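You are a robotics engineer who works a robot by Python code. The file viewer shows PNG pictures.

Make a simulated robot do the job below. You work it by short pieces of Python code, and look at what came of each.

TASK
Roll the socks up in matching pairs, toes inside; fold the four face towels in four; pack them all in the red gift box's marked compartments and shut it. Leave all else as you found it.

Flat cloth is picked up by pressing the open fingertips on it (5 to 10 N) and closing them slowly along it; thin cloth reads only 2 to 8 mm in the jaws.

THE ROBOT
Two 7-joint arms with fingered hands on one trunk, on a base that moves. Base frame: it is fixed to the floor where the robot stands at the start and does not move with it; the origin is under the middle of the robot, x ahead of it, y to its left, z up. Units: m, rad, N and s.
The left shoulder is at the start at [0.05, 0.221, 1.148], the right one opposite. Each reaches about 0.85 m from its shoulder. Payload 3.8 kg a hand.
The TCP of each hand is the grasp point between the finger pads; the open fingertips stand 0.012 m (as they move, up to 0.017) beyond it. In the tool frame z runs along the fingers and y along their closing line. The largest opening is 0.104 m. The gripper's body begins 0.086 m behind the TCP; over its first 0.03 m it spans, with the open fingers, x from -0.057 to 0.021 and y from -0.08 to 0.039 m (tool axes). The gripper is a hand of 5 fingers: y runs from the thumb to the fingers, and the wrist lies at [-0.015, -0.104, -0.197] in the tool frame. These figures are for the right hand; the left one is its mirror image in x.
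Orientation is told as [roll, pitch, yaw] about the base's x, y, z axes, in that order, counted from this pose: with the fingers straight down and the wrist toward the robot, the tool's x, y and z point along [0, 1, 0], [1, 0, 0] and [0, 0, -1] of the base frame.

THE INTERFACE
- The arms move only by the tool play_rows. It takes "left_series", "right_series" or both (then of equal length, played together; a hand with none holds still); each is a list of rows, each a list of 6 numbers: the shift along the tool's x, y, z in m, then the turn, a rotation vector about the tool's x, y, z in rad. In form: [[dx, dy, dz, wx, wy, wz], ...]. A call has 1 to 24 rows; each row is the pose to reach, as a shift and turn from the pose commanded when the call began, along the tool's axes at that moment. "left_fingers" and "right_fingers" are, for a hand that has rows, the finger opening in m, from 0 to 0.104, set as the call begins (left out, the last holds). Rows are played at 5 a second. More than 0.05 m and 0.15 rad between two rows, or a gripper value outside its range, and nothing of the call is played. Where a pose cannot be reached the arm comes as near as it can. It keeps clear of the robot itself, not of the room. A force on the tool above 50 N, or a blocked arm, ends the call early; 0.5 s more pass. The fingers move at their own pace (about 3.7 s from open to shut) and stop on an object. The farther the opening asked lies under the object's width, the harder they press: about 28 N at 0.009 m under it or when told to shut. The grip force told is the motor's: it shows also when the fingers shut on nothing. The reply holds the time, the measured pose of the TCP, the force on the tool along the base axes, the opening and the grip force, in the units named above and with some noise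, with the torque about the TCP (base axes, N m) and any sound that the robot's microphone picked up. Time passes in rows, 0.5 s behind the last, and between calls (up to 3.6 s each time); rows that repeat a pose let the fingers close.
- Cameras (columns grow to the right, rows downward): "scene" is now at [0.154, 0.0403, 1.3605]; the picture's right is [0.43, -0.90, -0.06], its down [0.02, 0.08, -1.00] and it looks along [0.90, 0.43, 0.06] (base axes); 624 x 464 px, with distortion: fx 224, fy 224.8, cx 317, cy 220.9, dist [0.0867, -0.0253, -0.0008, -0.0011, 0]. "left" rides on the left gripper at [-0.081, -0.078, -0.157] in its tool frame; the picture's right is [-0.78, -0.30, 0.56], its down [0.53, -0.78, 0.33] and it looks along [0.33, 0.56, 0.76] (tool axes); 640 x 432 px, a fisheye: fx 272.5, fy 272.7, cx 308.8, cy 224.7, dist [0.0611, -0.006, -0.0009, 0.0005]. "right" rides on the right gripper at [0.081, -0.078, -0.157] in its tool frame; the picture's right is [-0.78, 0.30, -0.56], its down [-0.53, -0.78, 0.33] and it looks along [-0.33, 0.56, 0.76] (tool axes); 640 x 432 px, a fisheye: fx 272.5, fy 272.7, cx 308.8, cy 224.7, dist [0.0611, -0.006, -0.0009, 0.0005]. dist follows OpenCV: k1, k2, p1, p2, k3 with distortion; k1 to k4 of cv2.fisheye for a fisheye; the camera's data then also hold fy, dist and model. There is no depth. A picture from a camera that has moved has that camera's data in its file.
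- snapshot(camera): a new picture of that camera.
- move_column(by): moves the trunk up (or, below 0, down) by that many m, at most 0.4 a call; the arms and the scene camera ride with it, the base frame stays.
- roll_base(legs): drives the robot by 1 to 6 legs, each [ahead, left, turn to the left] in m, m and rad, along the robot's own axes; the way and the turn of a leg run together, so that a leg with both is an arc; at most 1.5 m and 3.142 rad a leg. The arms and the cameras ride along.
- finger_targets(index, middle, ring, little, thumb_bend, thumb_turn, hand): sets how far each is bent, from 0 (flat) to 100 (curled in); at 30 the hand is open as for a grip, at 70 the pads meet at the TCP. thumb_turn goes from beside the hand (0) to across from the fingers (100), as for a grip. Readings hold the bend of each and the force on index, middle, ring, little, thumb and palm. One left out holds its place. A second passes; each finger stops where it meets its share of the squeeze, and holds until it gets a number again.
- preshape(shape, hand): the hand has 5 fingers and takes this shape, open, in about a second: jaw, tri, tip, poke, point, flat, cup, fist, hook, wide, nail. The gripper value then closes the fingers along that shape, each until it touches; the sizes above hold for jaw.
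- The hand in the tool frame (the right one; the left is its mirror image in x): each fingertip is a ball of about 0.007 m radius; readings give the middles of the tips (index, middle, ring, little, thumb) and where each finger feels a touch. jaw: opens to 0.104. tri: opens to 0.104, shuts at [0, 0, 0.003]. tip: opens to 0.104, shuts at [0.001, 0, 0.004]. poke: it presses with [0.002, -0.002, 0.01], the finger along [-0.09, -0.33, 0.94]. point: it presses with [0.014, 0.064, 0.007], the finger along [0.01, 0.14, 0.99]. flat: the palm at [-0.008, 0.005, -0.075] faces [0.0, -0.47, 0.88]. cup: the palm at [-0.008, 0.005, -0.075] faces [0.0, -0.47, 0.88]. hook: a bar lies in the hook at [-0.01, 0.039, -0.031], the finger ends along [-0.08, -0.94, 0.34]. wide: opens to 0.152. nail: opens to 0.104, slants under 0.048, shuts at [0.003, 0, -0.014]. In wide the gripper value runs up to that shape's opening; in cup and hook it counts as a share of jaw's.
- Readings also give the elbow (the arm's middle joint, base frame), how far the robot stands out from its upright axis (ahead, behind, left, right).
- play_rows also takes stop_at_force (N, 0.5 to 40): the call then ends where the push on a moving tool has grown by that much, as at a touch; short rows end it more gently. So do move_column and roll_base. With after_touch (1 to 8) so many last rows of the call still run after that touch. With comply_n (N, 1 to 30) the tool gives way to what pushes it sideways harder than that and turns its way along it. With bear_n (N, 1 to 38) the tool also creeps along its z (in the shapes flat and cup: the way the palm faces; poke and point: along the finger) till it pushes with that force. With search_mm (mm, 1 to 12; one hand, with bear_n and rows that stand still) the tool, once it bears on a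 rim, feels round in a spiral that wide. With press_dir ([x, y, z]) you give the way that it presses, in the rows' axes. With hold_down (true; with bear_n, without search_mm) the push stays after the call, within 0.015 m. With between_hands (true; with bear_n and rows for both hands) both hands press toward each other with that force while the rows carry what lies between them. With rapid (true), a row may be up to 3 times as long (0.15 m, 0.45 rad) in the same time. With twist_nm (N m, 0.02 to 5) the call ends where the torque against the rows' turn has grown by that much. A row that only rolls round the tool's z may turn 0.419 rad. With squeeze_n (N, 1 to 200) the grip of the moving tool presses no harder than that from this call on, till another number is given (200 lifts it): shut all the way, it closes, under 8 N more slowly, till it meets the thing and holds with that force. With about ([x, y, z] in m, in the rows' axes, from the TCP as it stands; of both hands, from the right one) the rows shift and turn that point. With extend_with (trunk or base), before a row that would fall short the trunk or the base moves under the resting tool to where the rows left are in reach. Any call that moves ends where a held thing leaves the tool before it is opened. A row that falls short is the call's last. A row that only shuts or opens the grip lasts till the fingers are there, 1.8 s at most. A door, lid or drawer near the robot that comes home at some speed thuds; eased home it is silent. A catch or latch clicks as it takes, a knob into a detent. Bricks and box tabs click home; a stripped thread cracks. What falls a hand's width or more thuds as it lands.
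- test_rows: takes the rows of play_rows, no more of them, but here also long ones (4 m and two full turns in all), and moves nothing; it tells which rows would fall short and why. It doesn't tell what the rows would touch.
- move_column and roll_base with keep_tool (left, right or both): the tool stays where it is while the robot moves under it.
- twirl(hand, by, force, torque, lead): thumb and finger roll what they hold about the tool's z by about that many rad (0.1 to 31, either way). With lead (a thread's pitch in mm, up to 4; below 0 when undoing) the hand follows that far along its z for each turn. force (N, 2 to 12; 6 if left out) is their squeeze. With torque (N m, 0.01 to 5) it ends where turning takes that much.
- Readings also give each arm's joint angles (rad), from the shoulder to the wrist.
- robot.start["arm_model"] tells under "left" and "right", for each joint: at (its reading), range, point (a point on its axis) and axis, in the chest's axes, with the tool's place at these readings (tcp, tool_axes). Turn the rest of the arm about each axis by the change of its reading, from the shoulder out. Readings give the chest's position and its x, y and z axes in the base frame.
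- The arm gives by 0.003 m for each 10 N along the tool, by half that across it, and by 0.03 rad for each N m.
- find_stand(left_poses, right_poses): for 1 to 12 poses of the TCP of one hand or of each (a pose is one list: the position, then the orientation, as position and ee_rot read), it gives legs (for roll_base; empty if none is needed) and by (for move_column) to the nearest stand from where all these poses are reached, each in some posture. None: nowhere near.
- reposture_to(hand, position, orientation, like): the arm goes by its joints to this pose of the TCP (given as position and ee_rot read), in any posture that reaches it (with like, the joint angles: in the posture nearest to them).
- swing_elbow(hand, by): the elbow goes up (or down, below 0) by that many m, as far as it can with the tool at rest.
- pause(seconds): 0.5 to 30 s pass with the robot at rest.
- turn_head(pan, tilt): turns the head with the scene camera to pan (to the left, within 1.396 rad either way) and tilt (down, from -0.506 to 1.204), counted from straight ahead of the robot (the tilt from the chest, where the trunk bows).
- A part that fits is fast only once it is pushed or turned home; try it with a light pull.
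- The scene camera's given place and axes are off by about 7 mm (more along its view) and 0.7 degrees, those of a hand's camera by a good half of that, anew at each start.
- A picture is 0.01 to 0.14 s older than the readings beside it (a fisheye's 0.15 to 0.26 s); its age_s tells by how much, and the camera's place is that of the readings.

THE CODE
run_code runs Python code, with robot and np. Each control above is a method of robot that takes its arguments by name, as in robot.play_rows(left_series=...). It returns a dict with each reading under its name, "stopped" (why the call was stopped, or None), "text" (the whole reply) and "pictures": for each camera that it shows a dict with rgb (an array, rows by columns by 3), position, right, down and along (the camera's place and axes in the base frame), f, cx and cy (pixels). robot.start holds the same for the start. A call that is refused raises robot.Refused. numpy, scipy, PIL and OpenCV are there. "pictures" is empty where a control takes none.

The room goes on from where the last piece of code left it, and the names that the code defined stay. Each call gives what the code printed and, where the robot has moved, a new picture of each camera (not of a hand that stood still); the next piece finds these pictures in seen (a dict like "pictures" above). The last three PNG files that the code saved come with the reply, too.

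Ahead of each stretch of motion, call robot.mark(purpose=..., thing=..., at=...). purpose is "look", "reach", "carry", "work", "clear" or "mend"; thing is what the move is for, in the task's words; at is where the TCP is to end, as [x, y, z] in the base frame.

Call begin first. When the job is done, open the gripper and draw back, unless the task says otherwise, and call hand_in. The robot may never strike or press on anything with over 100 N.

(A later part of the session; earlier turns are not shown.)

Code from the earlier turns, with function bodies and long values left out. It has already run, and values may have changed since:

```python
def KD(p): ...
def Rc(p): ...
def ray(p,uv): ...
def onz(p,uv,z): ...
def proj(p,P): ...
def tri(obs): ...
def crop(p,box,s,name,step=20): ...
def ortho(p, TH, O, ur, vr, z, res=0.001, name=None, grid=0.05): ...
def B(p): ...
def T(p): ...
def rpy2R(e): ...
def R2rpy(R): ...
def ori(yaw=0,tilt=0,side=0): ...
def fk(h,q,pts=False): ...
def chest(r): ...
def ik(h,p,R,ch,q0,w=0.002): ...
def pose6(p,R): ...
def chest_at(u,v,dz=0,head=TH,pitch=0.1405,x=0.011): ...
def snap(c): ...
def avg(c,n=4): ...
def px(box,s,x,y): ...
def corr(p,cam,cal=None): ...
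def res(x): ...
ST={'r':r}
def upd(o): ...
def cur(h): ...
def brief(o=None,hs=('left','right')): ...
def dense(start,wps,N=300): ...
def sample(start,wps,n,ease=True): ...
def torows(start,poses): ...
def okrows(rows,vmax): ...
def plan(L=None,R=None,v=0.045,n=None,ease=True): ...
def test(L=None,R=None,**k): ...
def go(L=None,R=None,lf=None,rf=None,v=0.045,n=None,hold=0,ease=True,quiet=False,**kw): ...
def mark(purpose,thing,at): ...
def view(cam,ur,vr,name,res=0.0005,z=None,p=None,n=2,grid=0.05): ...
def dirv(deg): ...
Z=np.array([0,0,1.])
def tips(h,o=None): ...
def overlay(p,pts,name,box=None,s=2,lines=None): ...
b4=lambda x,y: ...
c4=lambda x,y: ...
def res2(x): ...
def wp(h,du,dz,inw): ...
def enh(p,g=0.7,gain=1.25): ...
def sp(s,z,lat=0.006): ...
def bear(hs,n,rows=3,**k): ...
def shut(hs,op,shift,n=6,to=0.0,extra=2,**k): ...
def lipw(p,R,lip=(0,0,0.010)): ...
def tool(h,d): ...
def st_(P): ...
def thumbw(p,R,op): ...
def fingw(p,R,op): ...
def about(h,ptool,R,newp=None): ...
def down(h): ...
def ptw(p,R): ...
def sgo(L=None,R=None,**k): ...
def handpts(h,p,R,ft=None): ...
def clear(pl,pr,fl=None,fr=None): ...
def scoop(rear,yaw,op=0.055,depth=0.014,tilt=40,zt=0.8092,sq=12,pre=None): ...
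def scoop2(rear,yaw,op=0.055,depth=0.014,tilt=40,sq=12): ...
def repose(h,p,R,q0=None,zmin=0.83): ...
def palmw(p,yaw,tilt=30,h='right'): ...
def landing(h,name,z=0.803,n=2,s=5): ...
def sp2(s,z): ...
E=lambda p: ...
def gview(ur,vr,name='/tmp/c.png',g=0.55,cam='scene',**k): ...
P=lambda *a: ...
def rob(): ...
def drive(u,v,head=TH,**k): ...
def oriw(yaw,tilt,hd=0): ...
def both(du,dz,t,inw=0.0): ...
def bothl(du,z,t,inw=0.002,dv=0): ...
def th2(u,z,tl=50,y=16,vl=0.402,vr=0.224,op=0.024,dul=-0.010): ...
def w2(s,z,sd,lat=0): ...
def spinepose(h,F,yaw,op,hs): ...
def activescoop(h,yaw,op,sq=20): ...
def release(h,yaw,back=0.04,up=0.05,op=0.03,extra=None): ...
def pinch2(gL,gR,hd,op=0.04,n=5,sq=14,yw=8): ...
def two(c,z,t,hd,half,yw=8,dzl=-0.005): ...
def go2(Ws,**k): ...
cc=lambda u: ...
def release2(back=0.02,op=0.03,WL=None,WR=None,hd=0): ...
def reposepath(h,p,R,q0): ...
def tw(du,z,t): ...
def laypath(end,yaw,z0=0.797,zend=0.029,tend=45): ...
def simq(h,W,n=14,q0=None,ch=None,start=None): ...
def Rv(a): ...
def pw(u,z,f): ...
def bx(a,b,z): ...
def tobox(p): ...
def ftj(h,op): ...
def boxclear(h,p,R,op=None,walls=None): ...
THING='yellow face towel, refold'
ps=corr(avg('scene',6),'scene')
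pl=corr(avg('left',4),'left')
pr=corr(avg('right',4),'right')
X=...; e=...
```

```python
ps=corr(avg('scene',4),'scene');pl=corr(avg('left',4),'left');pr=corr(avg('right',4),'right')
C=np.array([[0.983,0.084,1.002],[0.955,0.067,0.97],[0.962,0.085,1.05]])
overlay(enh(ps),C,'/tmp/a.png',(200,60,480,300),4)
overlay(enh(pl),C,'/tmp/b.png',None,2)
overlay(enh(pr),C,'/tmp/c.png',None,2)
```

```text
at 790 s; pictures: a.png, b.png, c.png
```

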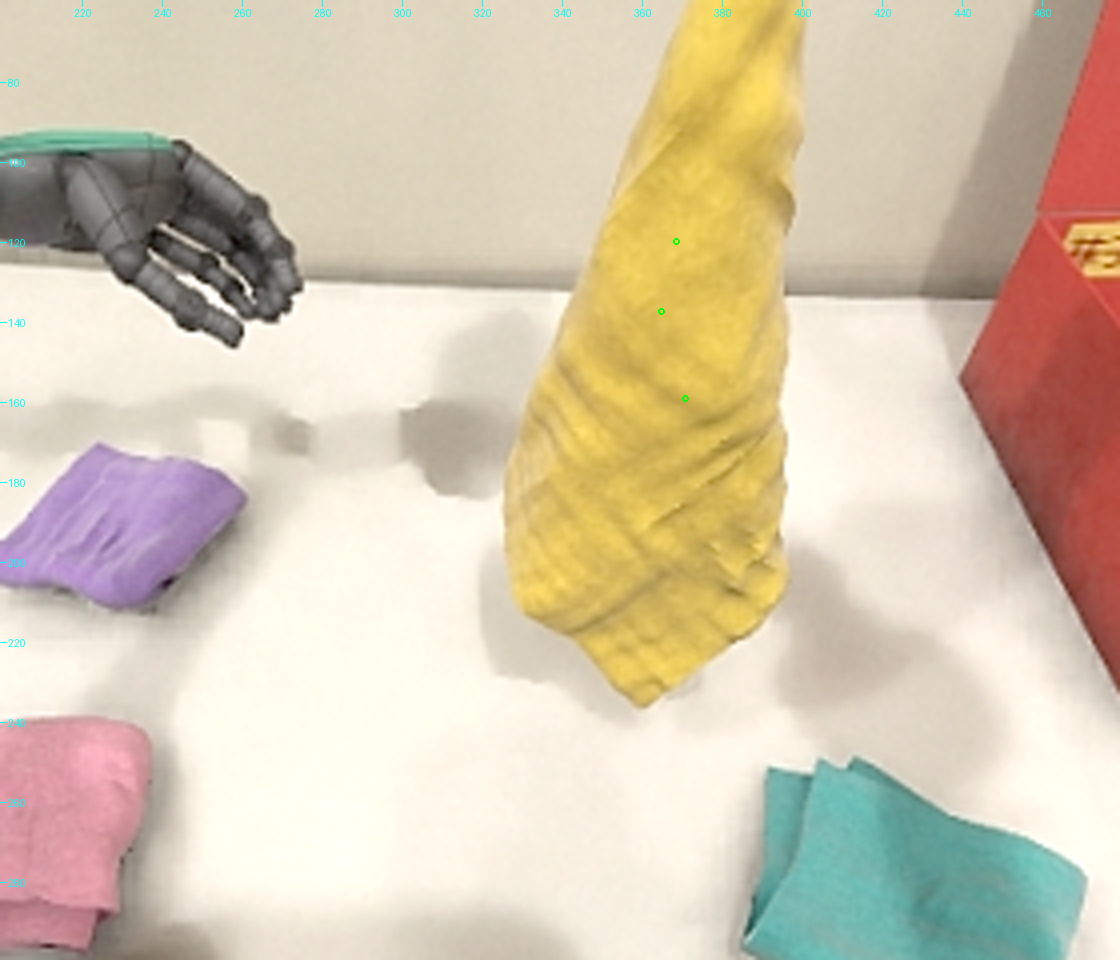

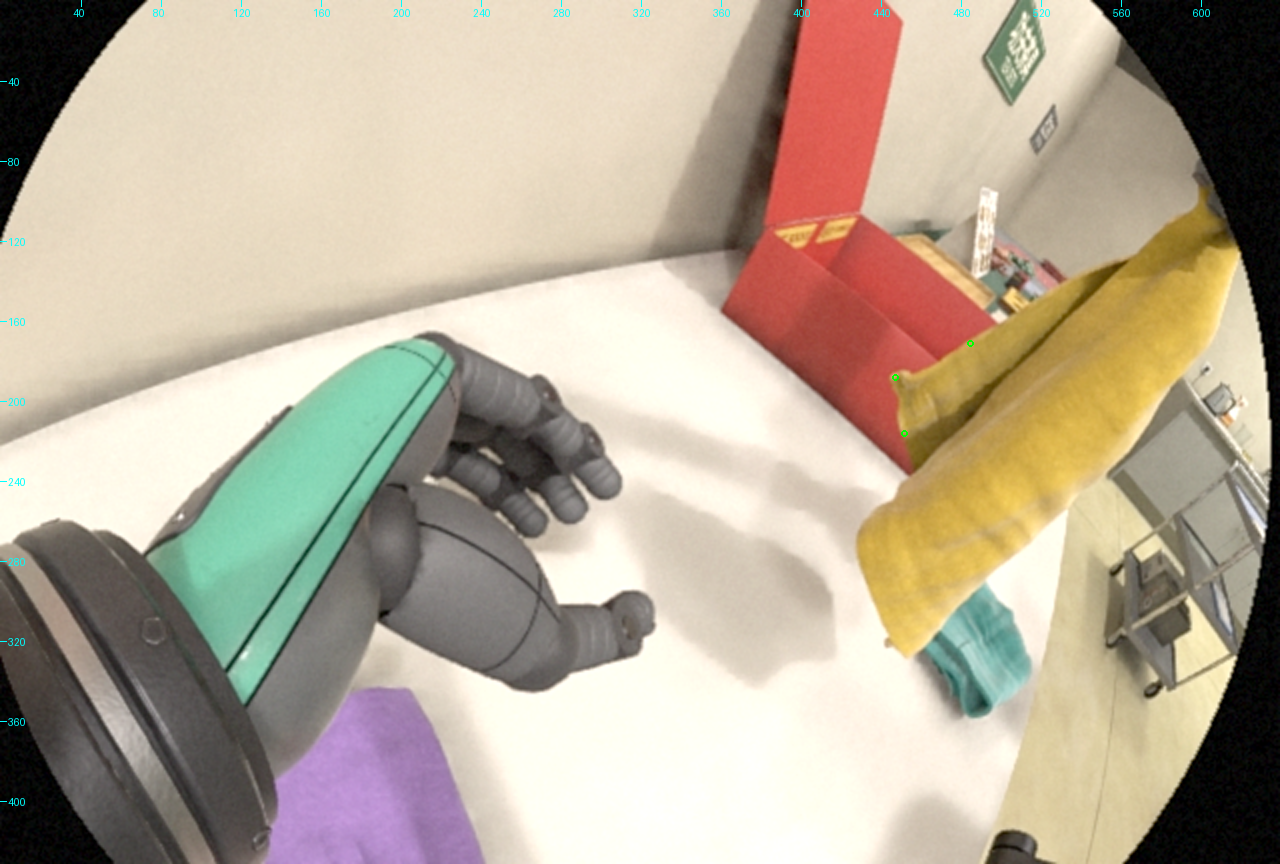

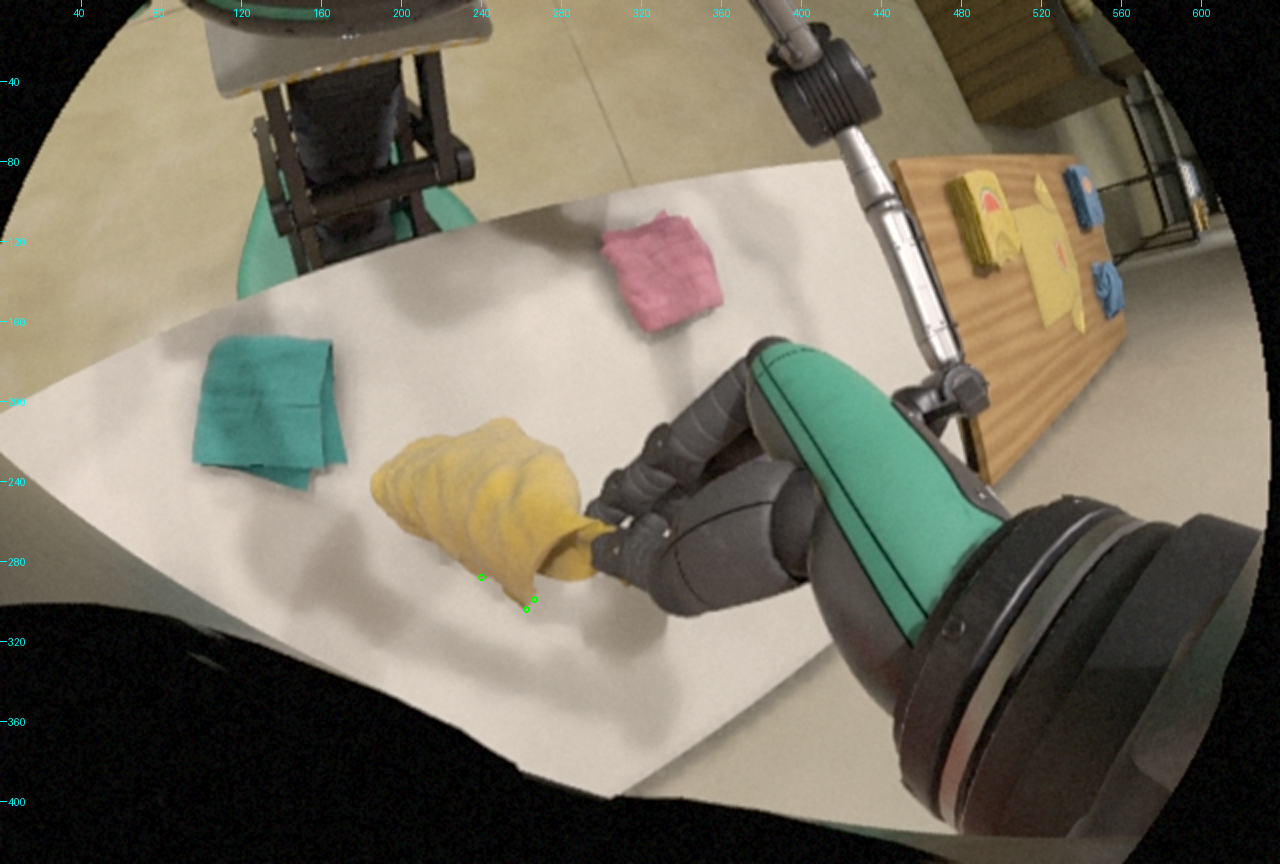

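```python
Cn=P(0.983,0.084,1.002)
print(robot.start['arm_model']['left'] if False else '')
rng=[j['range'] for j in robot.start['arm_model']['left']['joints']] if isinstance(robot.start['arm_model']['left'],dict) and 'joints' in robot.start['arm_model']['left'] else None
print(rng)
for yaw,tilt,side in [(-60,0,-58),(-50,0,-58),(-40,0,-58),(-50,0,-45),(-60,0,-45),(-45,-10,-50),(-45,10,-50),(-55,0,-35)]:
    R=ori(yaw,tilt,side);z=T(R[:,2]);p=Cn+z*0.015+Z*0.004
    W=[(p-z*0.07+dirv(90)*0.05,R),(p-z*0.05,R),(p,R)]
    q=simq('left',W,16)
    print(yaw,tilt,side,z.round(2),q[-1].round(2),'maxerr',q[:,-1].max().round(4),'clear',clear((p,R),cur('right')),'cam',(p+T(R@np.array([-0.081,-0.078,-0.157]))).round(3))
```

```text
None
-60 0 -58 [-0.73 -0.42 -0.53] [ 1.56 -0.07 -0.94  0.19  2.05 -1.61 -0.44  0.01] maxerr 0.0397 clear (np.float64(0.085), np.int64(15), np.int64(12)) cam [1.011 0.19  1.15 ]
-50 0 -58 [-0.65 -0.55 -0.53] [ 1.4   0.14 -0.92  0.65  2.01 -1.4  -0.17  0.  ] maxerr 0.0136 clear (np.float64(0.074), np.int64(15), np.int64(12)) cam [0.992 0.194 1.15 ]
-40 0 -58 [-0.55 -0.65 -0.53] [ 1.3   0.3  -0.94  1.    1.96 -1.17  0.05  0.  ] maxerr 0.0 clear (np.float64(0.062), np.int64(15), np.int64(12)) cam [0.973 0.194 1.15 ]
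-50 0 -45 [-0.54 -0.45 -0.71] [ 1.42  0.21 -0.99  0.86  1.89 -1.31 -0.13  0.  ] maxerr 0.0 clear (np.float64(0.036), np.int64(15), np.int64(12)) cam [0.966 0.171 1.164]
-60 0 -45 [-0.61 -0.35 -0.71] [ 1.54  0.01 -0.98  0.42  1.93 -1.53 -0.42  0.  ] maxerr 0.0207 clear (np.float64(0.047), np.int64(15), np.int64(12)) cam [0.981 0.173 1.164]
-45 -10 -50 [-0.62 -0.46 -0.63] [ 1.46  0.18 -1.02  0.79  1.88 -1.37  0.06  0.  ] maxerr 0.005 clear (np.float64(0.039), np.int64(15), np.int64(12)) cam [0.988 0.16  1.171]
-45 10 -50 [-0.46 -0.62 -0.63] [ 1.28  0.31 -0.91  1.04  1.95 -1.14 -0.16  0.  ] maxerr 0.0 clear (np.float64(0.058), np.int64(15), np.int64(11)) cam [0.95  0.197 1.143]
-55 0 -35 [-0.47 -0.33 -0.82] [ 1.47  0.2  -1.03  0.87  1.81 -1.34 -0.21  0.  ] maxerr 0.0 clear (np.float64(0.017), np.int64(15), np.int64(12)) cam [0.951 0.157 1.169]
at 790 s; pictures: none, as the robot has not moved
```

```python
R=ori(-45,0,-54);z=T(R[:,2]);pg=Cn+z*0.015+Z*0.004
mark('reach',THING,pg)
sgo(L=[(pg-z*0.06+dirv(60)*0.04,ori(-38,0,-54)),(pg-z*0.05,R)],lf=0.042)
pl=corr(avg('left',3),'left');pr=corr(avg('right',3),'right')
t=tips('left')
overlay(enh(pl),np.vstack([C,t]),'/tmp/b.png',(240,140,480,360),4)
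overlay(enh(pr),np.vstack([C,t]),'/tmp/c.png',(160,180,400,400),4)
print(t.round(3))
```

```text
t 792.0 stopped: None
  left [1.002  0.1036 1.0266] yaw -45 z [-0.57 -0.57 -0.59] F [-0.2 -0.1 -0.1] open 0.0416 grip 0.1 ff [0.1, 0.0, 0.0, 0.1, 0.2, 0.0] q [ 1.48  0.18 -0.92  0.63  1.97 -1.38 -0.14]
   > left joints allow a turn about the tool's z of: [0.175, -1.222]
[[1.017 0.079 1.029]
 [1.025 0.086 1.015]
 [1.034 0.094 1.005]
 [1.049 0.106 0.999]
 [0.98  0.123 1.024]]
at 792 s; pictures: scene, left, b.png, c.png
```

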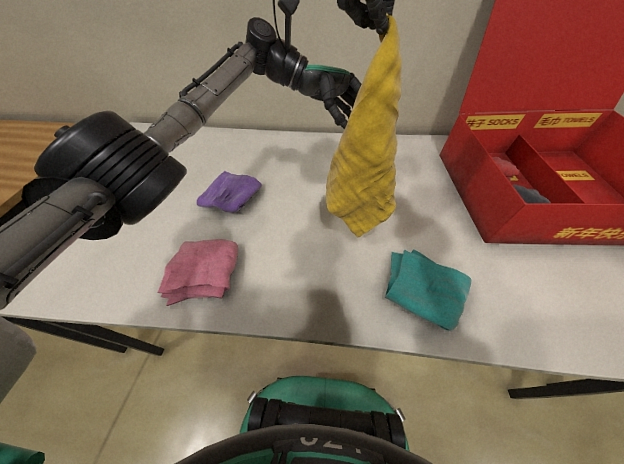

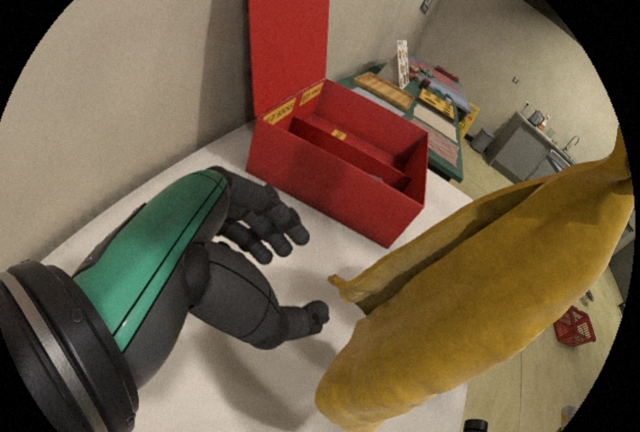

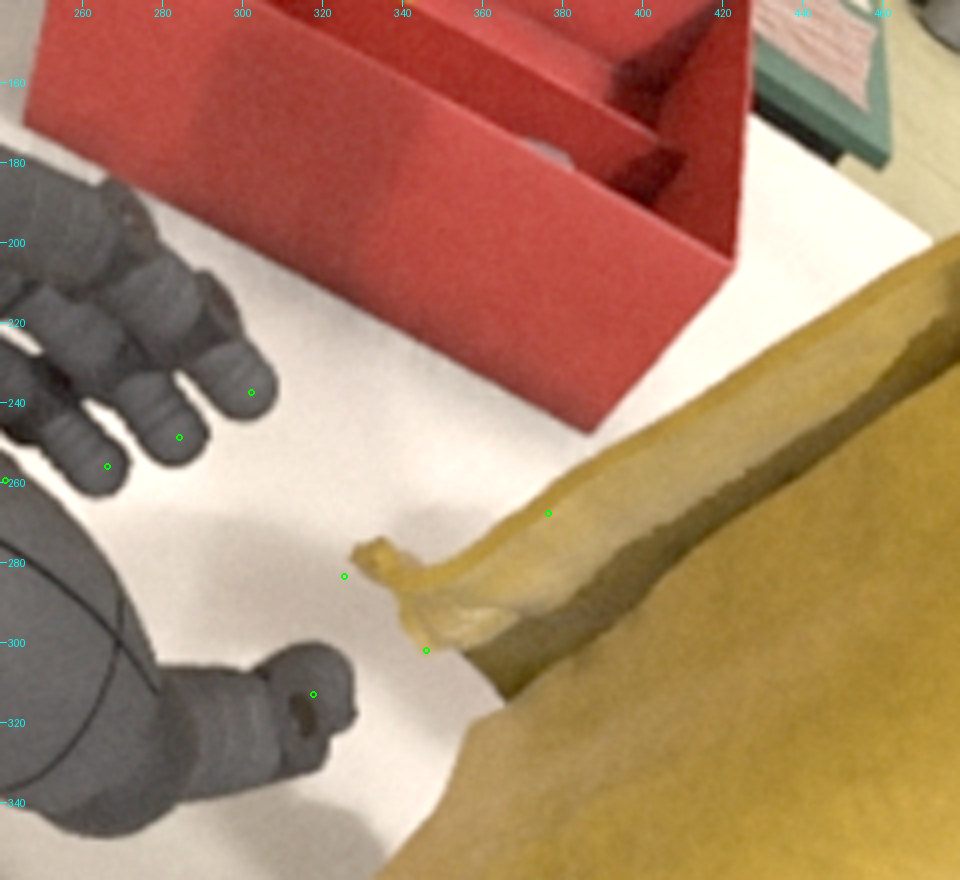

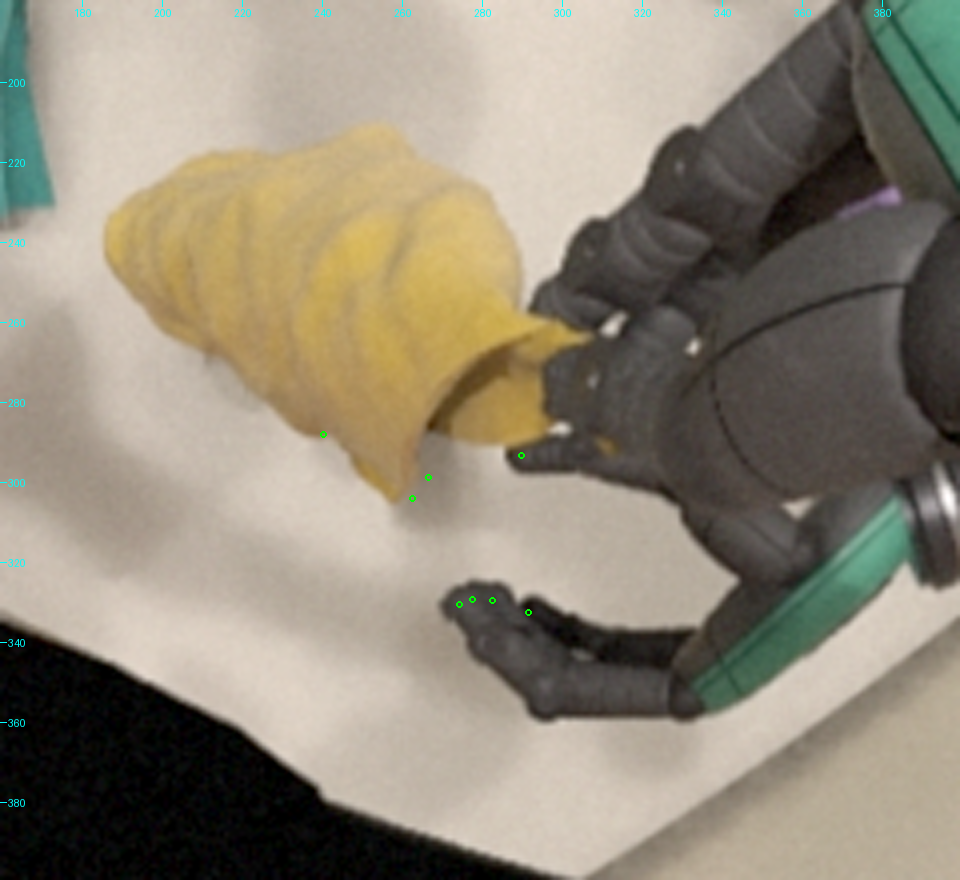

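```python
X,e=tri([(pl,np.array([[329,277.]])),(pr,np.array([[258,304.]]))]);X=T(X);print(X.round(3),e)
pL,RL=cur('left');print('corner in tool',(RL.T@B(X-pL)).round(3))
X2,e=tri([(pl,np.array([[345,300.]])),(pr,np.array([[244,290.]]))]);X2=T(X2);print(X2.round(3),e,(RL.T@B(X2-pL)).round(3))
X3,e=tri([(pl,np.array([[400,249.]])),(pr,np.array([[266,284.]]))]);X3=T(X3);print(X3.round(3),e,(RL.T@B(X3-pL)).round(3))
# candidate final pose
for d in ([0,0.005,0.058],[0,0.008,0.06]):
    p=tool('left',d);print(p.round(3))
p=tool('left',[0,0.006,0.06]);tt=t+(p-pL)
overlay(enh(pl),np.vstack([tt,p]),'/tmp/b.png',(240,140,480,360),4)
overlay(enh(pr),np.vstack([tt,p]),'/tmp/c.png',(160,180,400,400),4)
```

```text
[0.982 0.077 1.001] [0.0018, 0.0018]
corner in tool [0.001 0.004 0.042]
[0.958 0.07  0.977] [0.0001, 0.0001] [ 0.008 -0.007  0.074]
[0.948 0.085 1.069] [0.0107, 0.0107] [-0.064 -0.025  0.017]
[0.972 0.067 0.992]
[0.973 0.064 0.991]
at 792 s; pictures: b.png, c.png
```

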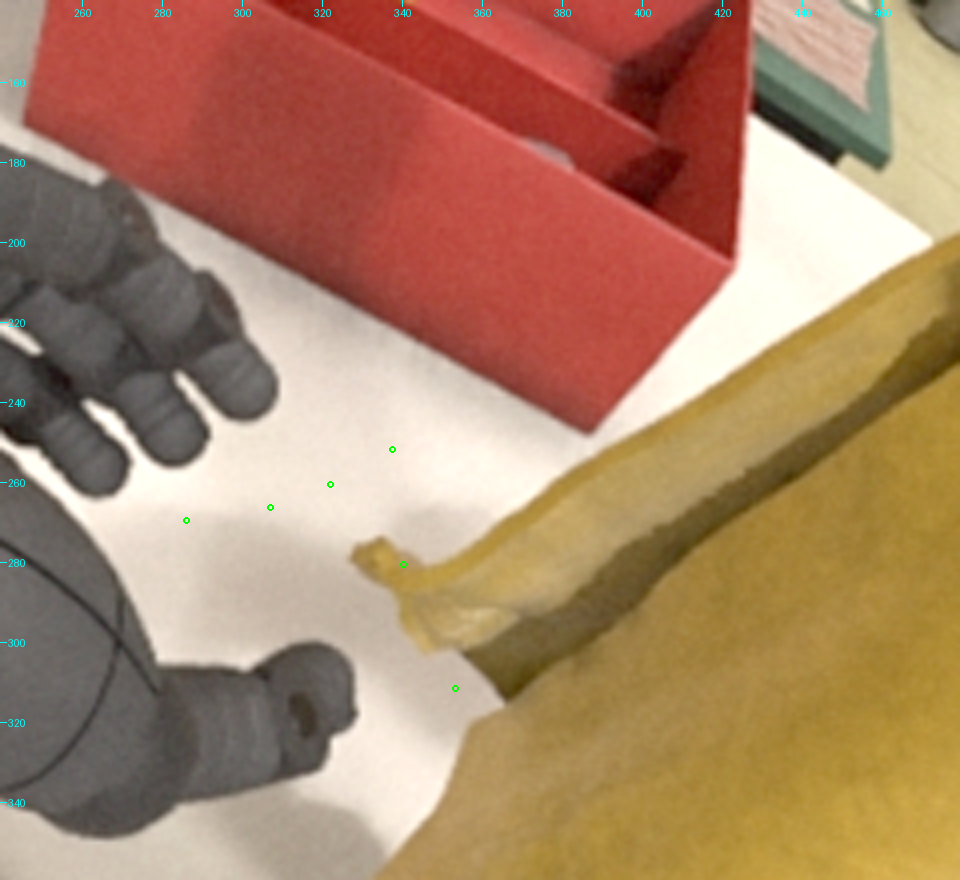

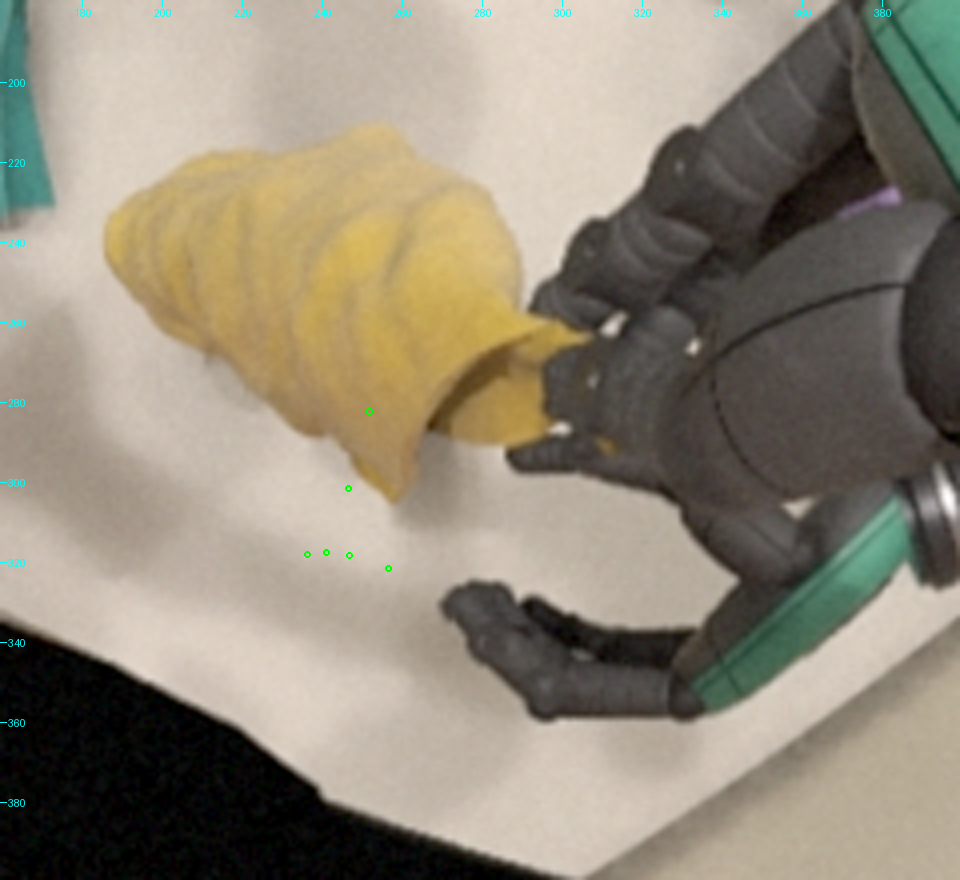

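```python
pg=tool('left',[-0.015,0.001,0.06]);mark('reach',THING,pg)
sgo(L=[(pg,None)],lf=0.03,v=0.02)
o=shut(('left',),0.03,0,n=0,extra=2,squeeze_n=24);brief(o)
pl=corr(avg('left',3),'left');pr=corr(avg('right',3),'right')
overlay(enh(pl),tips('left'),'/tmp/b.png',(240,140,480,360),4)
overlay(enh(pr),tips('left'),'/tmp/c.png',(160,180,400,400),4)
```

```text
t 793.5 stopped: None
  left [0.9631 0.0629 1.0032] yaw -45 z [-0.57 -0.57 -0.59] F [-0.2  0.5 -0.1] open 0.0288 grip 0.0 ff [0.0, 0.1, 0.0, 0.1, 0.1, 0.0] q [ 1.33  0.26 -0.94  0.98  1.92 -1.24  0.02]
   > left joints allow a turn about the tool's z of: [0.524, -1.571]
t 797.1 stopped: None
  left [0.9631 0.0629 1.0033] yaw -45 z [-0.57 -0.57 -0.59] F [-0.1  0.4  0. ] open 0.0 grip 24.3 ff [0.1, 0.0, 0.0, 0.1, 0.0, 0.0] q [ 1.33  0.26 -0.94  0.98  1.92 -1.24  0.02]
  right [0.9006 0.0993 1.2048] yaw 125 z [ 0.22 -0.3  -0.93] F [ 0.5 -0.1  0.3] open 0.0 grip 23.9 ff [0.1, 0.0, 0.0, 0.0, 0.0, 0.0] q [ 2.11  0.15 -1.32  0.9   1.99 -1.98 -1.23]
   > left joints allow a turn about the tool's z of: [0.524, -1.571]
at 798 s; pictures: scene, left, b.png, c.png
```

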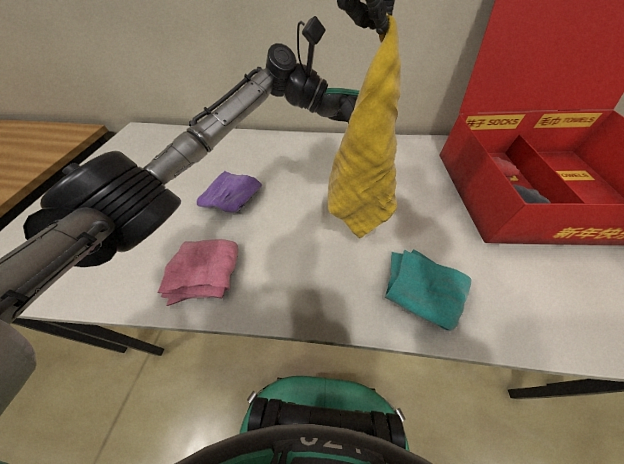

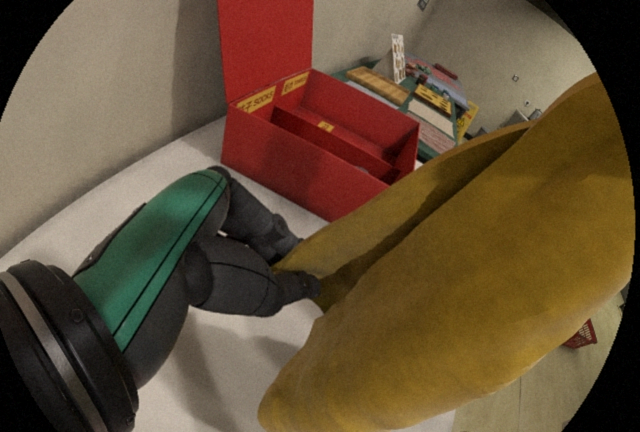

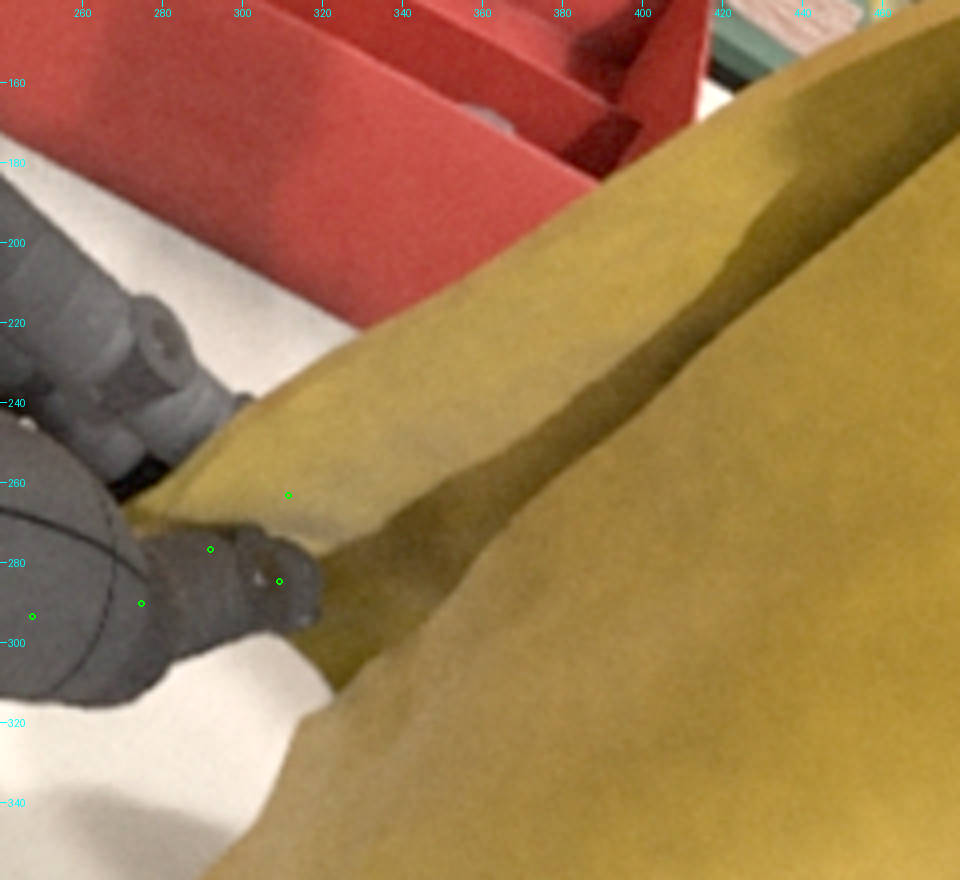

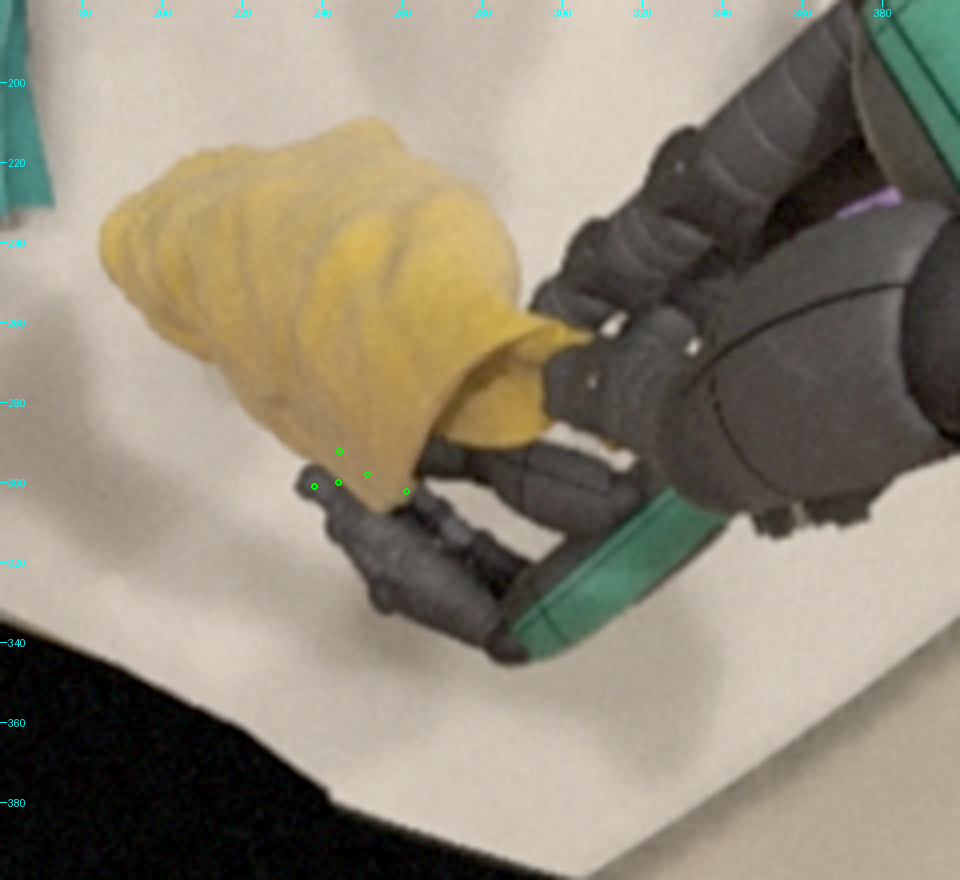

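```python
np.set_printoptions(linewidth=200,suppress=True)
am=robot.start['arm_model']['right'];print(type(am), am.keys() if isinstance(am,dict) else None)
try:
    print([np.round(j['range'],2).tolist() for j in am['joints']])
except Exception as e: print(am)
for yaw,tilt,side,p in [(-65,-22,0,(0.95,0.10,1.2)),(-65,-22,25,(0.97,0.12,1.2)),(-75,-22,30,(0.98,0.14,1.2)),(-75,-10,30,(0.98,0.14,1.2)),(-85,-22,35,(0.98,0.14,1.2)),(-65,0,30,(0.98,0.14,1.2))]:
    W=[(P(0.92,0.08,1.2),ori(60,-22)),(P(0.95,0.09,1.2),ori(0,-22,side*0.4)),(P(*p),ori(yaw,tilt,side))]
    q=simq('right',W,24);print('R',yaw,tilt,side,q[-1].round(2),q[:,-1].max().round(4))
for yaw,tilt,side,p in [(80,0,-54,(0.90,0.18,1.0)),(80,-20,-54,(0.90,0.18,1.0)),(95,-20,-54,(0.90,0.18,1.0)),(70,0,-54,(0.90,0.18,1.0)),(90,-25,-70,(0.90,0.18,1.0))]:
    W=[(P(0.99,0.2,1.03),ori(-30,0,-50)),(P(0.9,0.3,1.03),ori(30,tilt/2,-50)),(P(*p),ori(yaw,tilt,side))]
    q=simq('left',W,24);print('L',yaw,tilt,side,q[-1].round(2),q[:,-1].max().round(4),clear(W[-1],(P(0.98,0.14,1.2),ori(-75,-22,30))))
```

```text
<class 'dict'> dict_keys(['at', 'range', 'point', 'axis', 'slides', 'tcp', 'tool_axes'])
{'at': [2.15653, 0.27192, -1.24704, 1.0828, -1.86593, 1.70693, -2.37888], 'range': [[-1.15192, 2.96706], [-0.40143, 2.56563], [-2.56563, 2.56563], [0.03491, 2.51327], [-2.86234, 2.86234], [-2.00713, 2.00713], [-3.00197, 3.00197]], 'point': [[0.0397, -0.1522, 0.0002], [0.0397, -0.2212, 0.0002], [0.11, -0.2448, 0.0469], [0.2751, -0.2727, 0.1678], [0.3384, -0.2209, 0.2399], [0.4295, -0.0691, 0.3756], [0.4685, -0.0688, 0.3368]], 'axis': [[0.0, -1.0, -0.0001], [0.553, 0.0001, -0.8332], [0.8026, -0.2687, 0.5327], [-0.5955, -0.3066, 0.7426], [0.4083, 0.6805, 0.6084], [-0.4887, 0.7259, -0.484], [0.7084, 0.0064, -0.7057]], 'slides': [False,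 False, False, False, False, False, False], 'tcp': [0.5607, -0.0526, 0.1952], 'tool_axes': [[-0.0014, 1.0, 0.0076], [0.99, 0.0004, 0.141], [0.141, 0.0077, -0.99]]}
R -65 -22 0 [ 2.3   0.08 -1.74  0.83  1.82 -1.96  1.83  0.  ] 0.0
R -65 -22 25 [ 2.34  0.3  -1.72  1.29  1.7  -1.63  2.3   0.  ] 0.0
R -75 -22 30 [ 2.35  0.2  -1.74  1.24  1.66 -1.64  2.55  0.  ] 0.0
R -75 -10 30 [ 2.37  0.1  -1.79  1.21  1.56 -1.73  2.51  0.  ] 0.0
R -85 -22 35 [ 2.36  0.15 -1.77  1.26  1.62 -1.69  2.81  0.  ] 0.0
R -65 0 30 [ 2.38  0.13 -1.8   1.32  1.44 -1.69  2.38  0.  ] 0.0
L 80 0 -54 [ 1.52  0.54 -1.53  2.14  0.39 -1.96  2.95  0.04] 0.0367 (np.float64(0.094), np.int64(15), np.int64(10))
L 80 -20 -54 [ 1.16  0.53 -1.15  2.19  0.29 -1.96  2.95  0.02] 0.0177 (np.float64(0.095), np.int64(15), np.int64(12))
L 95 -20 -54 [ 0.48 -0.3  -0.64  2.   -0.95 -1.96  2.23  0.  ] 0.0388 (np.float64(0.085), np.int64(15), np.int64(12))
L 70 0 -54 [ 0.7   0.22 -0.89  2.18 -0.49 -1.96  2.14  0.  ] 0.0001 (np.float64(0.108), np.int64(15), np.int64(10))
L 90 -25 -70 [ 0.57  0.03 -0.85  2.08 -0.74 -1.96  2.67  0.  ] 0.0001 (np.float64(0.133), np.int64(15), np.int64(12))
at 798 s; pictures: none, as the robot has not moved
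```

```python
res=[]
for pRx,pRy in [(1.0,0.10),(1.0,0.18),(1.04,0.12)]:
  for yR in (-75,):
    pR=P(pRx,pRy,1.2);RR=ori(yR,-22,25)
    qr=simq('right',[(P(0.92,0.08,1.2),ori(60,-22)),(P(0.95,0.09,1.2),ori(0,-22,10)),(pR,RR)],16)
    print('R',pR,qr[-1].round(2),qr[:,-1].max().round(4))
    c=pR+dirv(-15+(yR-125))*0.065-Z*0.2
    for yaw in (60,75):
      for tilt in (-15,10):
        for side in (-25,-40):
            W=[(P(0.99,0.2,1.03),ori(-30,0,-50)),(P(0.92,0.28,1.03),ori(25,tilt/2,side)),(c,ori(yaw,tilt,side))]
            q=simq('left',W,14);print('  L',c.round(2),yaw,tilt,side,q[-1].round(2),q[:,-1].max().round(4),clear(W[-1],(pR,RR))[0])
```

```text
R [1.  0.1 1.2] [ 2.32  0.23 -1.75  1.14  1.67 -1.68  2.37  0.  ] 0.0
  L [0.95 0.14 1.  ] 60 -15 -25 [ 1.48  0.36 -1.2   1.72  0.82 -1.87  2.36  0.  ] 0.0 -0.009
  L [0.95 0.14 1.  ] 60 -15 -40 [ 1.34  0.43 -1.16  1.92  0.57 -1.8   2.52  0.  ] 0.0 0.038
  L [0.95 0.14 1.  ] 60 10 -25 [ 1.72  0.24 -1.58  1.71  0.73 -1.96  2.45  0.  ] 0.0 0.032
  L [0.95 0.14 1.  ] 60 10 -40 [ 1.45  0.33 -1.41  1.89  0.29 -1.96  2.45  0.  ] 0.0001 0.072
  L [0.95 0.14 1.  ] 75 -15 -25 [ 1.56  0.29 -1.29  1.64  0.89 -1.96  2.64  0.  ] 0.0 -0.016
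  L [0.95 0.14 1.  ] 75 -15 -40 [ 1.42  0.33 -1.25  1.82  0.59 -1.96  2.78  0.  ] 0.0 0.028
  L [0.95 0.14 1.  ] 75 10 -25 [ 1.92  0.08 -1.8   1.51  1.07 -1.96  2.73  0.  ] 0.0 0.012
  L [0.95 0.14 1.  ] 75 10 -40 [ 1.87  0.15 -1.81  1.7   0.84 -1.96  2.93  0.  ] 0.0001 0.05
R [1.   0.18 1.2 ] [ 2.3  -0.04 -1.75  0.86  1.69 -1.69  2.37  0.  ] 0.0
  L [0.95 0.22 1.  ] 60 -15 -25 [ 1.44  0.61 -1.14  1.87  0.87 -1.82  2.27  0.  ] 0.0 -0.009
  L [0.95 0.22 1.  ] 60 -15 -40 [ 1.28  0.69 -1.08  2.05  0.64 -1.71  2.44  0.  ] 0.0 0.038
  L [0.95 0.22 1.  ] 60 10 -25 [ 1.62  0.51 -1.48  1.91  0.62 -1.96  2.34  0.  ] 0.0 0.032
  L [0.95 0.22 1.  ] 60 10 -40 [ 1.2   0.55 -1.16  2.08  0.12 -1.91  2.22  0.  ] 0.0 0.072
  L [0.95 0.22 1.  ] 75 -15 -25 [ 1.48  0.52 -1.19  1.81  0.86 -1.96  2.53  0.  ] 0.0 -0.016
  L [0.95 0.22 1.  ] 75 -15 -40 [ 1.3   0.56 -1.11  1.99  0.56 -1.93  2.65  0.  ] 0.0 0.028
  L [0.95 0.22 1.  ] 75 10 -25 [ 1.91  0.35 -1.78  1.74  0.99 -1.96  2.69  0.  ] 0.0 0.012
  L [0.95 0.22 1.  ] 75 10 -40 [ 1.82  0.44 -1.77  1.92  0.71 -1.96  2.85  0.  ] 0.0001 0.05
R [1.04 0.12 1.2 ] [ 2.26  0.04 -1.76  0.79  1.65 -1.66  2.22  0.  ] 0.0
  L [0.99 0.16 1.  ] 60 -15 -25 [ 1.5   0.37 -1.19  1.59  0.81 -1.79  2.25  0.  ] 0.0 -0.009
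  L [0.99 0.16 1.  ] 60 -15 -40 [ 1.35  0.46 -1.14  1.8   0.59 -1.7   2.43  0.  ] 0.0 0.038
  L [0.99 0.16 1.  ] 60 10 -25 [ 1.52  0.25 -1.36  1.61  0.46 -1.96  2.2   0.  ] 0.0 0.032
  L [0.99 0.16 1.  ] 60 10 -40 [ 1.27  0.33 -1.21  1.8   0.1  -1.87  2.22  0.  ] 0.0 0.072
  L [0.99 0.16 1.  ] 75 -15 -25 [ 1.5   0.28 -1.19  1.51  0.77 -1.93  2.48  0.  ] 0.0 -0.016
  L [0.99 0.16 1.  ] 75 -15 -40 [ 1.37  0.33 -1.16  1.71  0.51 -1.89  2.64  0.  ] 0.0 0.028
  L [0.99 0.16 1.  ] 75 10 -25 [ 1.81  0.12 -1.68  1.41  0.88 -1.96  2.56  0.  ] 0.0 0.012
  L [0.99 0.16 1.  ] 75 10 -40 [ 1.7   0.22 -1.64  1.61  0.59 -1.96  2.72  0.  ] 0.0001 0.05
at 798 s; pictures: none, as the robot has not moved
```

```python
pR=P(1.02,0.14,1.2);RR=ori(-80,-22,15)
WR=[(P(0.93,0.085,1.205),ori(60,-22)),(P(0.98,0.10,1.2),ori(-10,-22,7)),(pR,RR)]
WL=[(P(0.99,0.26,1.05),ori(-15,0,-50)),(P(0.90,0.31,1.06),ori(30,-5,-45)),(P(0.865,0.22,1.06),ori(70,-10,-44))]
pb=tool('left',[0,-0.002,-0.06])
a=sample((pb,cur('left')[1]),WL,20);b=sample(cur('right'),WR,20)
print([float(clear(x,y)[0]) for x,y in zip(a,b)])
q=simq('left',[(pb,None)]+WL,20);print(q[-1].round(2),q[:,-1].max(),np.abs(np.diff(q[:,:7],axis=0)).max())
q=simq('right',WR,20);print(q[-1].round(2),q[:,-1].max())
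mark('mend',THING,WL[-1][0])
go(L=[(tool('left',[0,0,-0.002]),None)],lf=0.03,n=4,quiet=True)
sgo(L=[(pb+dirv(70)*0.02,None)],v=0.03,quiet=True)
o=sgo(L=WL,R=WR,lf=0.045)
pl=corr(avg('left',3),'left');pr=corr(avg('right',3),'right');ps=corr(avg('scene',3),'scene')
crop(enh(ps),(200,0,460,260),4,'/tmp/a.png')
```

```text
[0.067, 0.077, 0.109, 0.148, 0.168, 0.176, 0.185, 0.2, 0.211, 0.206, 0.208, 0.217, 0.227, 0.222, 0.21, 0.197, 0.182, 0.16, 0.146, 0.142]
[ 1.74  0.72 -1.4   2.31  0.89 -1.96  2.93  0.  ] 4.92320288406199e-05 0.32674681982686193
[ 2.22 -0.25 -1.78  0.3   1.69 -1.84  2.    0.  ] 0.00011322587727814356
Traceback (most recent call last):
  File "code261", line 13, in <module>
    o=sgo(L=WL,R=WR,lf=0.045)
  File "code48", line 3, in sgo
    rows=plan(L,R,k.get('v',0.045));n=len(next(iter(rows.values())));idx=np.unique(np.linspace(0,n-1,min(n,24)).round().astype(int))
  File "code12", line 42, in plan
    rows={h:torows(cur(h),sample(cur(h),w,n,ease)) for h,w in W.items()}
            ~~~~~~^^^^^^^^^^^^^^^^^^^^^^^^^^^^^^^^
  File "code12", line 35, in torows
    return [list(map(float,np.r_[R0_.T@B(p-p0),Rot.from_matrix(R0_.T@R).as_rotvec()])) for p,R in poses]
                                               ~~~~~~~~~~~~~~~^^^^^^^^^
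<run_path>.BrokenOff: this piece has run for an hour
at 801 s; pictures: scene, left
```

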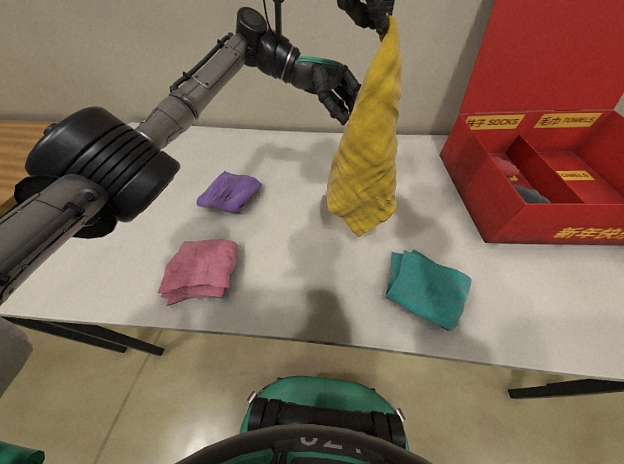

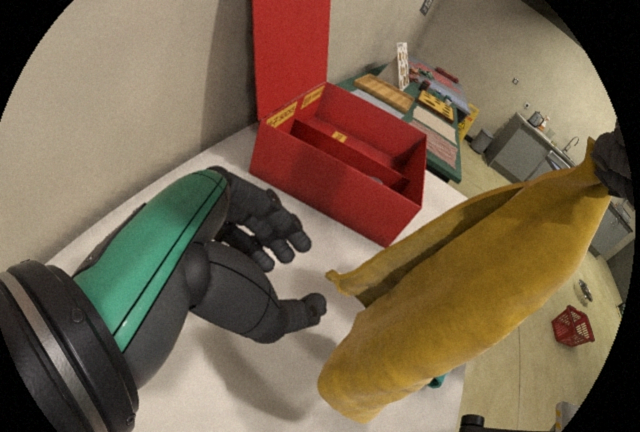

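```python
def plan(L=None,R=None,v=0.045,n=None,ease=True):
    W={h:w for h,w in (('left',L),('right',R)) if w is not None};n=n or 1
    while n<90:
        rows={h:torows(cur(h),sample(cur(h),w,n,ease)) for h,w in W.items()}
        if all(okrows(x,v) for x in rows.values()): return rows
        n+=1
    raise RuntimeError('no plan under 90 rows')
brief(ST['r'])
pR=P(1.0,0.12,1.2);RR=ori(-80,-22,15)
WR1=[(P(0.93,0.085,1.205),ori(60,-22)),(P(0.96,0.09,1.2),ori(20,-22,5))];WR2=[(pR,RR)]
q=simq('right',WR1+WR2,20);print(q[-1].round(2),q[:,-1].max())
```

```text
t 801.1 stopped: None
  left [1.0034 0.1179 1.039 ] yaw -45 z [-0.57 -0.57 -0.59] F [-0.3  0.2 -0.3] open 0.0304 grip 0.1 ff [0.0, 0.0, 0.1, 0.0, 0.0, 0.1] q [ 1.48  0.19 -0.88  0.64  1.95 -1.42 -0.13]
  right [0.9005 0.0994 1.2048] yaw 125 z [ 0.22 -0.3  -0.93] F [ 0.4 -0.1  0.3] open 0.0 grip 24.1 ff [0.0, 0.1, 0.0, 0.0, 0.0, 0.0] q [ 2.11  0.15 -1.32  0.9   1.99 -1.98 -1.23]
   > left joints allow a turn about the tool's z of: [0.175, -1.222]
[ 2.28  0.01 -1.76  0.76  1.74 -1.83  2.2   0.  ] 8.218062015368354e-06
at 801 s; pictures: none, as the robot has not moved
```

```python
def golong(L=None,R=None,lf=None,rf=None,v=0.045,**kw):
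    W={h:w for h,w in (('left',L),('right',R)) if w is not None}
    for n in range(4,80):
        poses={h:sample(cur(h),w,n,True) for h,w in W.items()};parts=int(np.ceil(n/20));cuts=np.linspace(0,n,parts+1).round().astype(int)
        if all(okrows(torows(cur(h) if j==0 else poses[h][cuts[j]-1],poses[h][cuts[j]:cuts[j+1]]),v) for h in W for j in range(parts)): break
    else: raise RuntimeError('no plan')
    for j in range(parts):
        a={h+'_series':torows(cur(h) if j==0 else poses[h][cuts[j]-1],poses[h][cuts[j]:cuts[j+1]]) for h in W}
        t=robot.test_rows(**a)['text']
        if 'every row is in reach' not in t: raise RuntimeError(t)
        if j==0:
            if lf is not None:a['left_fingers']=lf
            if rf is not None:a['right_fingers']=rf
        o=upd(robot.play_rows(**a,**kw))
        if o['stopped']: break
    brief(o,tuple(W));return o
WL=[(P(0.99,0.26,1.05),ori(-15,0,-50)),(P(0.91,0.31,1.06),ori(30,-5,-45)),(P(0.865,0.22,1.05),ori(62,-10,-44))]
mark('mend',THING,WL[-1][0])
o=golong(L=WL,R=WR1+WR2,lf=0.045)
pl=corr(avg('left',3),'left');pr=corr(avg('right',3),'right');ps=corr(avg('scene',3),'scene')
crop(enh(ps),(200,0,460,260),4,'/tmp/a.png')
```

```text
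t 808.5 stopped: None
  left [0.8651 0.2202 1.0498] yaw 62 z [ 0.55 -0.43 -0.71] F [-0.2 -0.1 -0.3] open 0.0434 grip 0.1 ff [0.0, 0.1, 0.1, 0.0, 0.0, 0.0] q [ 1.39  0.73 -1.1   2.36  0.68 -1.97  2.63]
  right [0.9997 0.1207 1.2004] yaw -80 z [ 0.2  0.4 -0.9] F [ 0.3 -0.7  0.3] open 0.0 grip 23.6 ff [0.1, 0.0, 0.0, 0.0, 0.0, 0.0] q [ 2.31  0.   -1.82  0.76  1.8  -1.8   2.2 ]
   > left joints allow a turn about the tool's z of: [0.524, -0.349]
   > right joints allow a turn about the tool's z of: [0.175, -3.491]
at 809 s; pictures: scene, right, left, a.png
```

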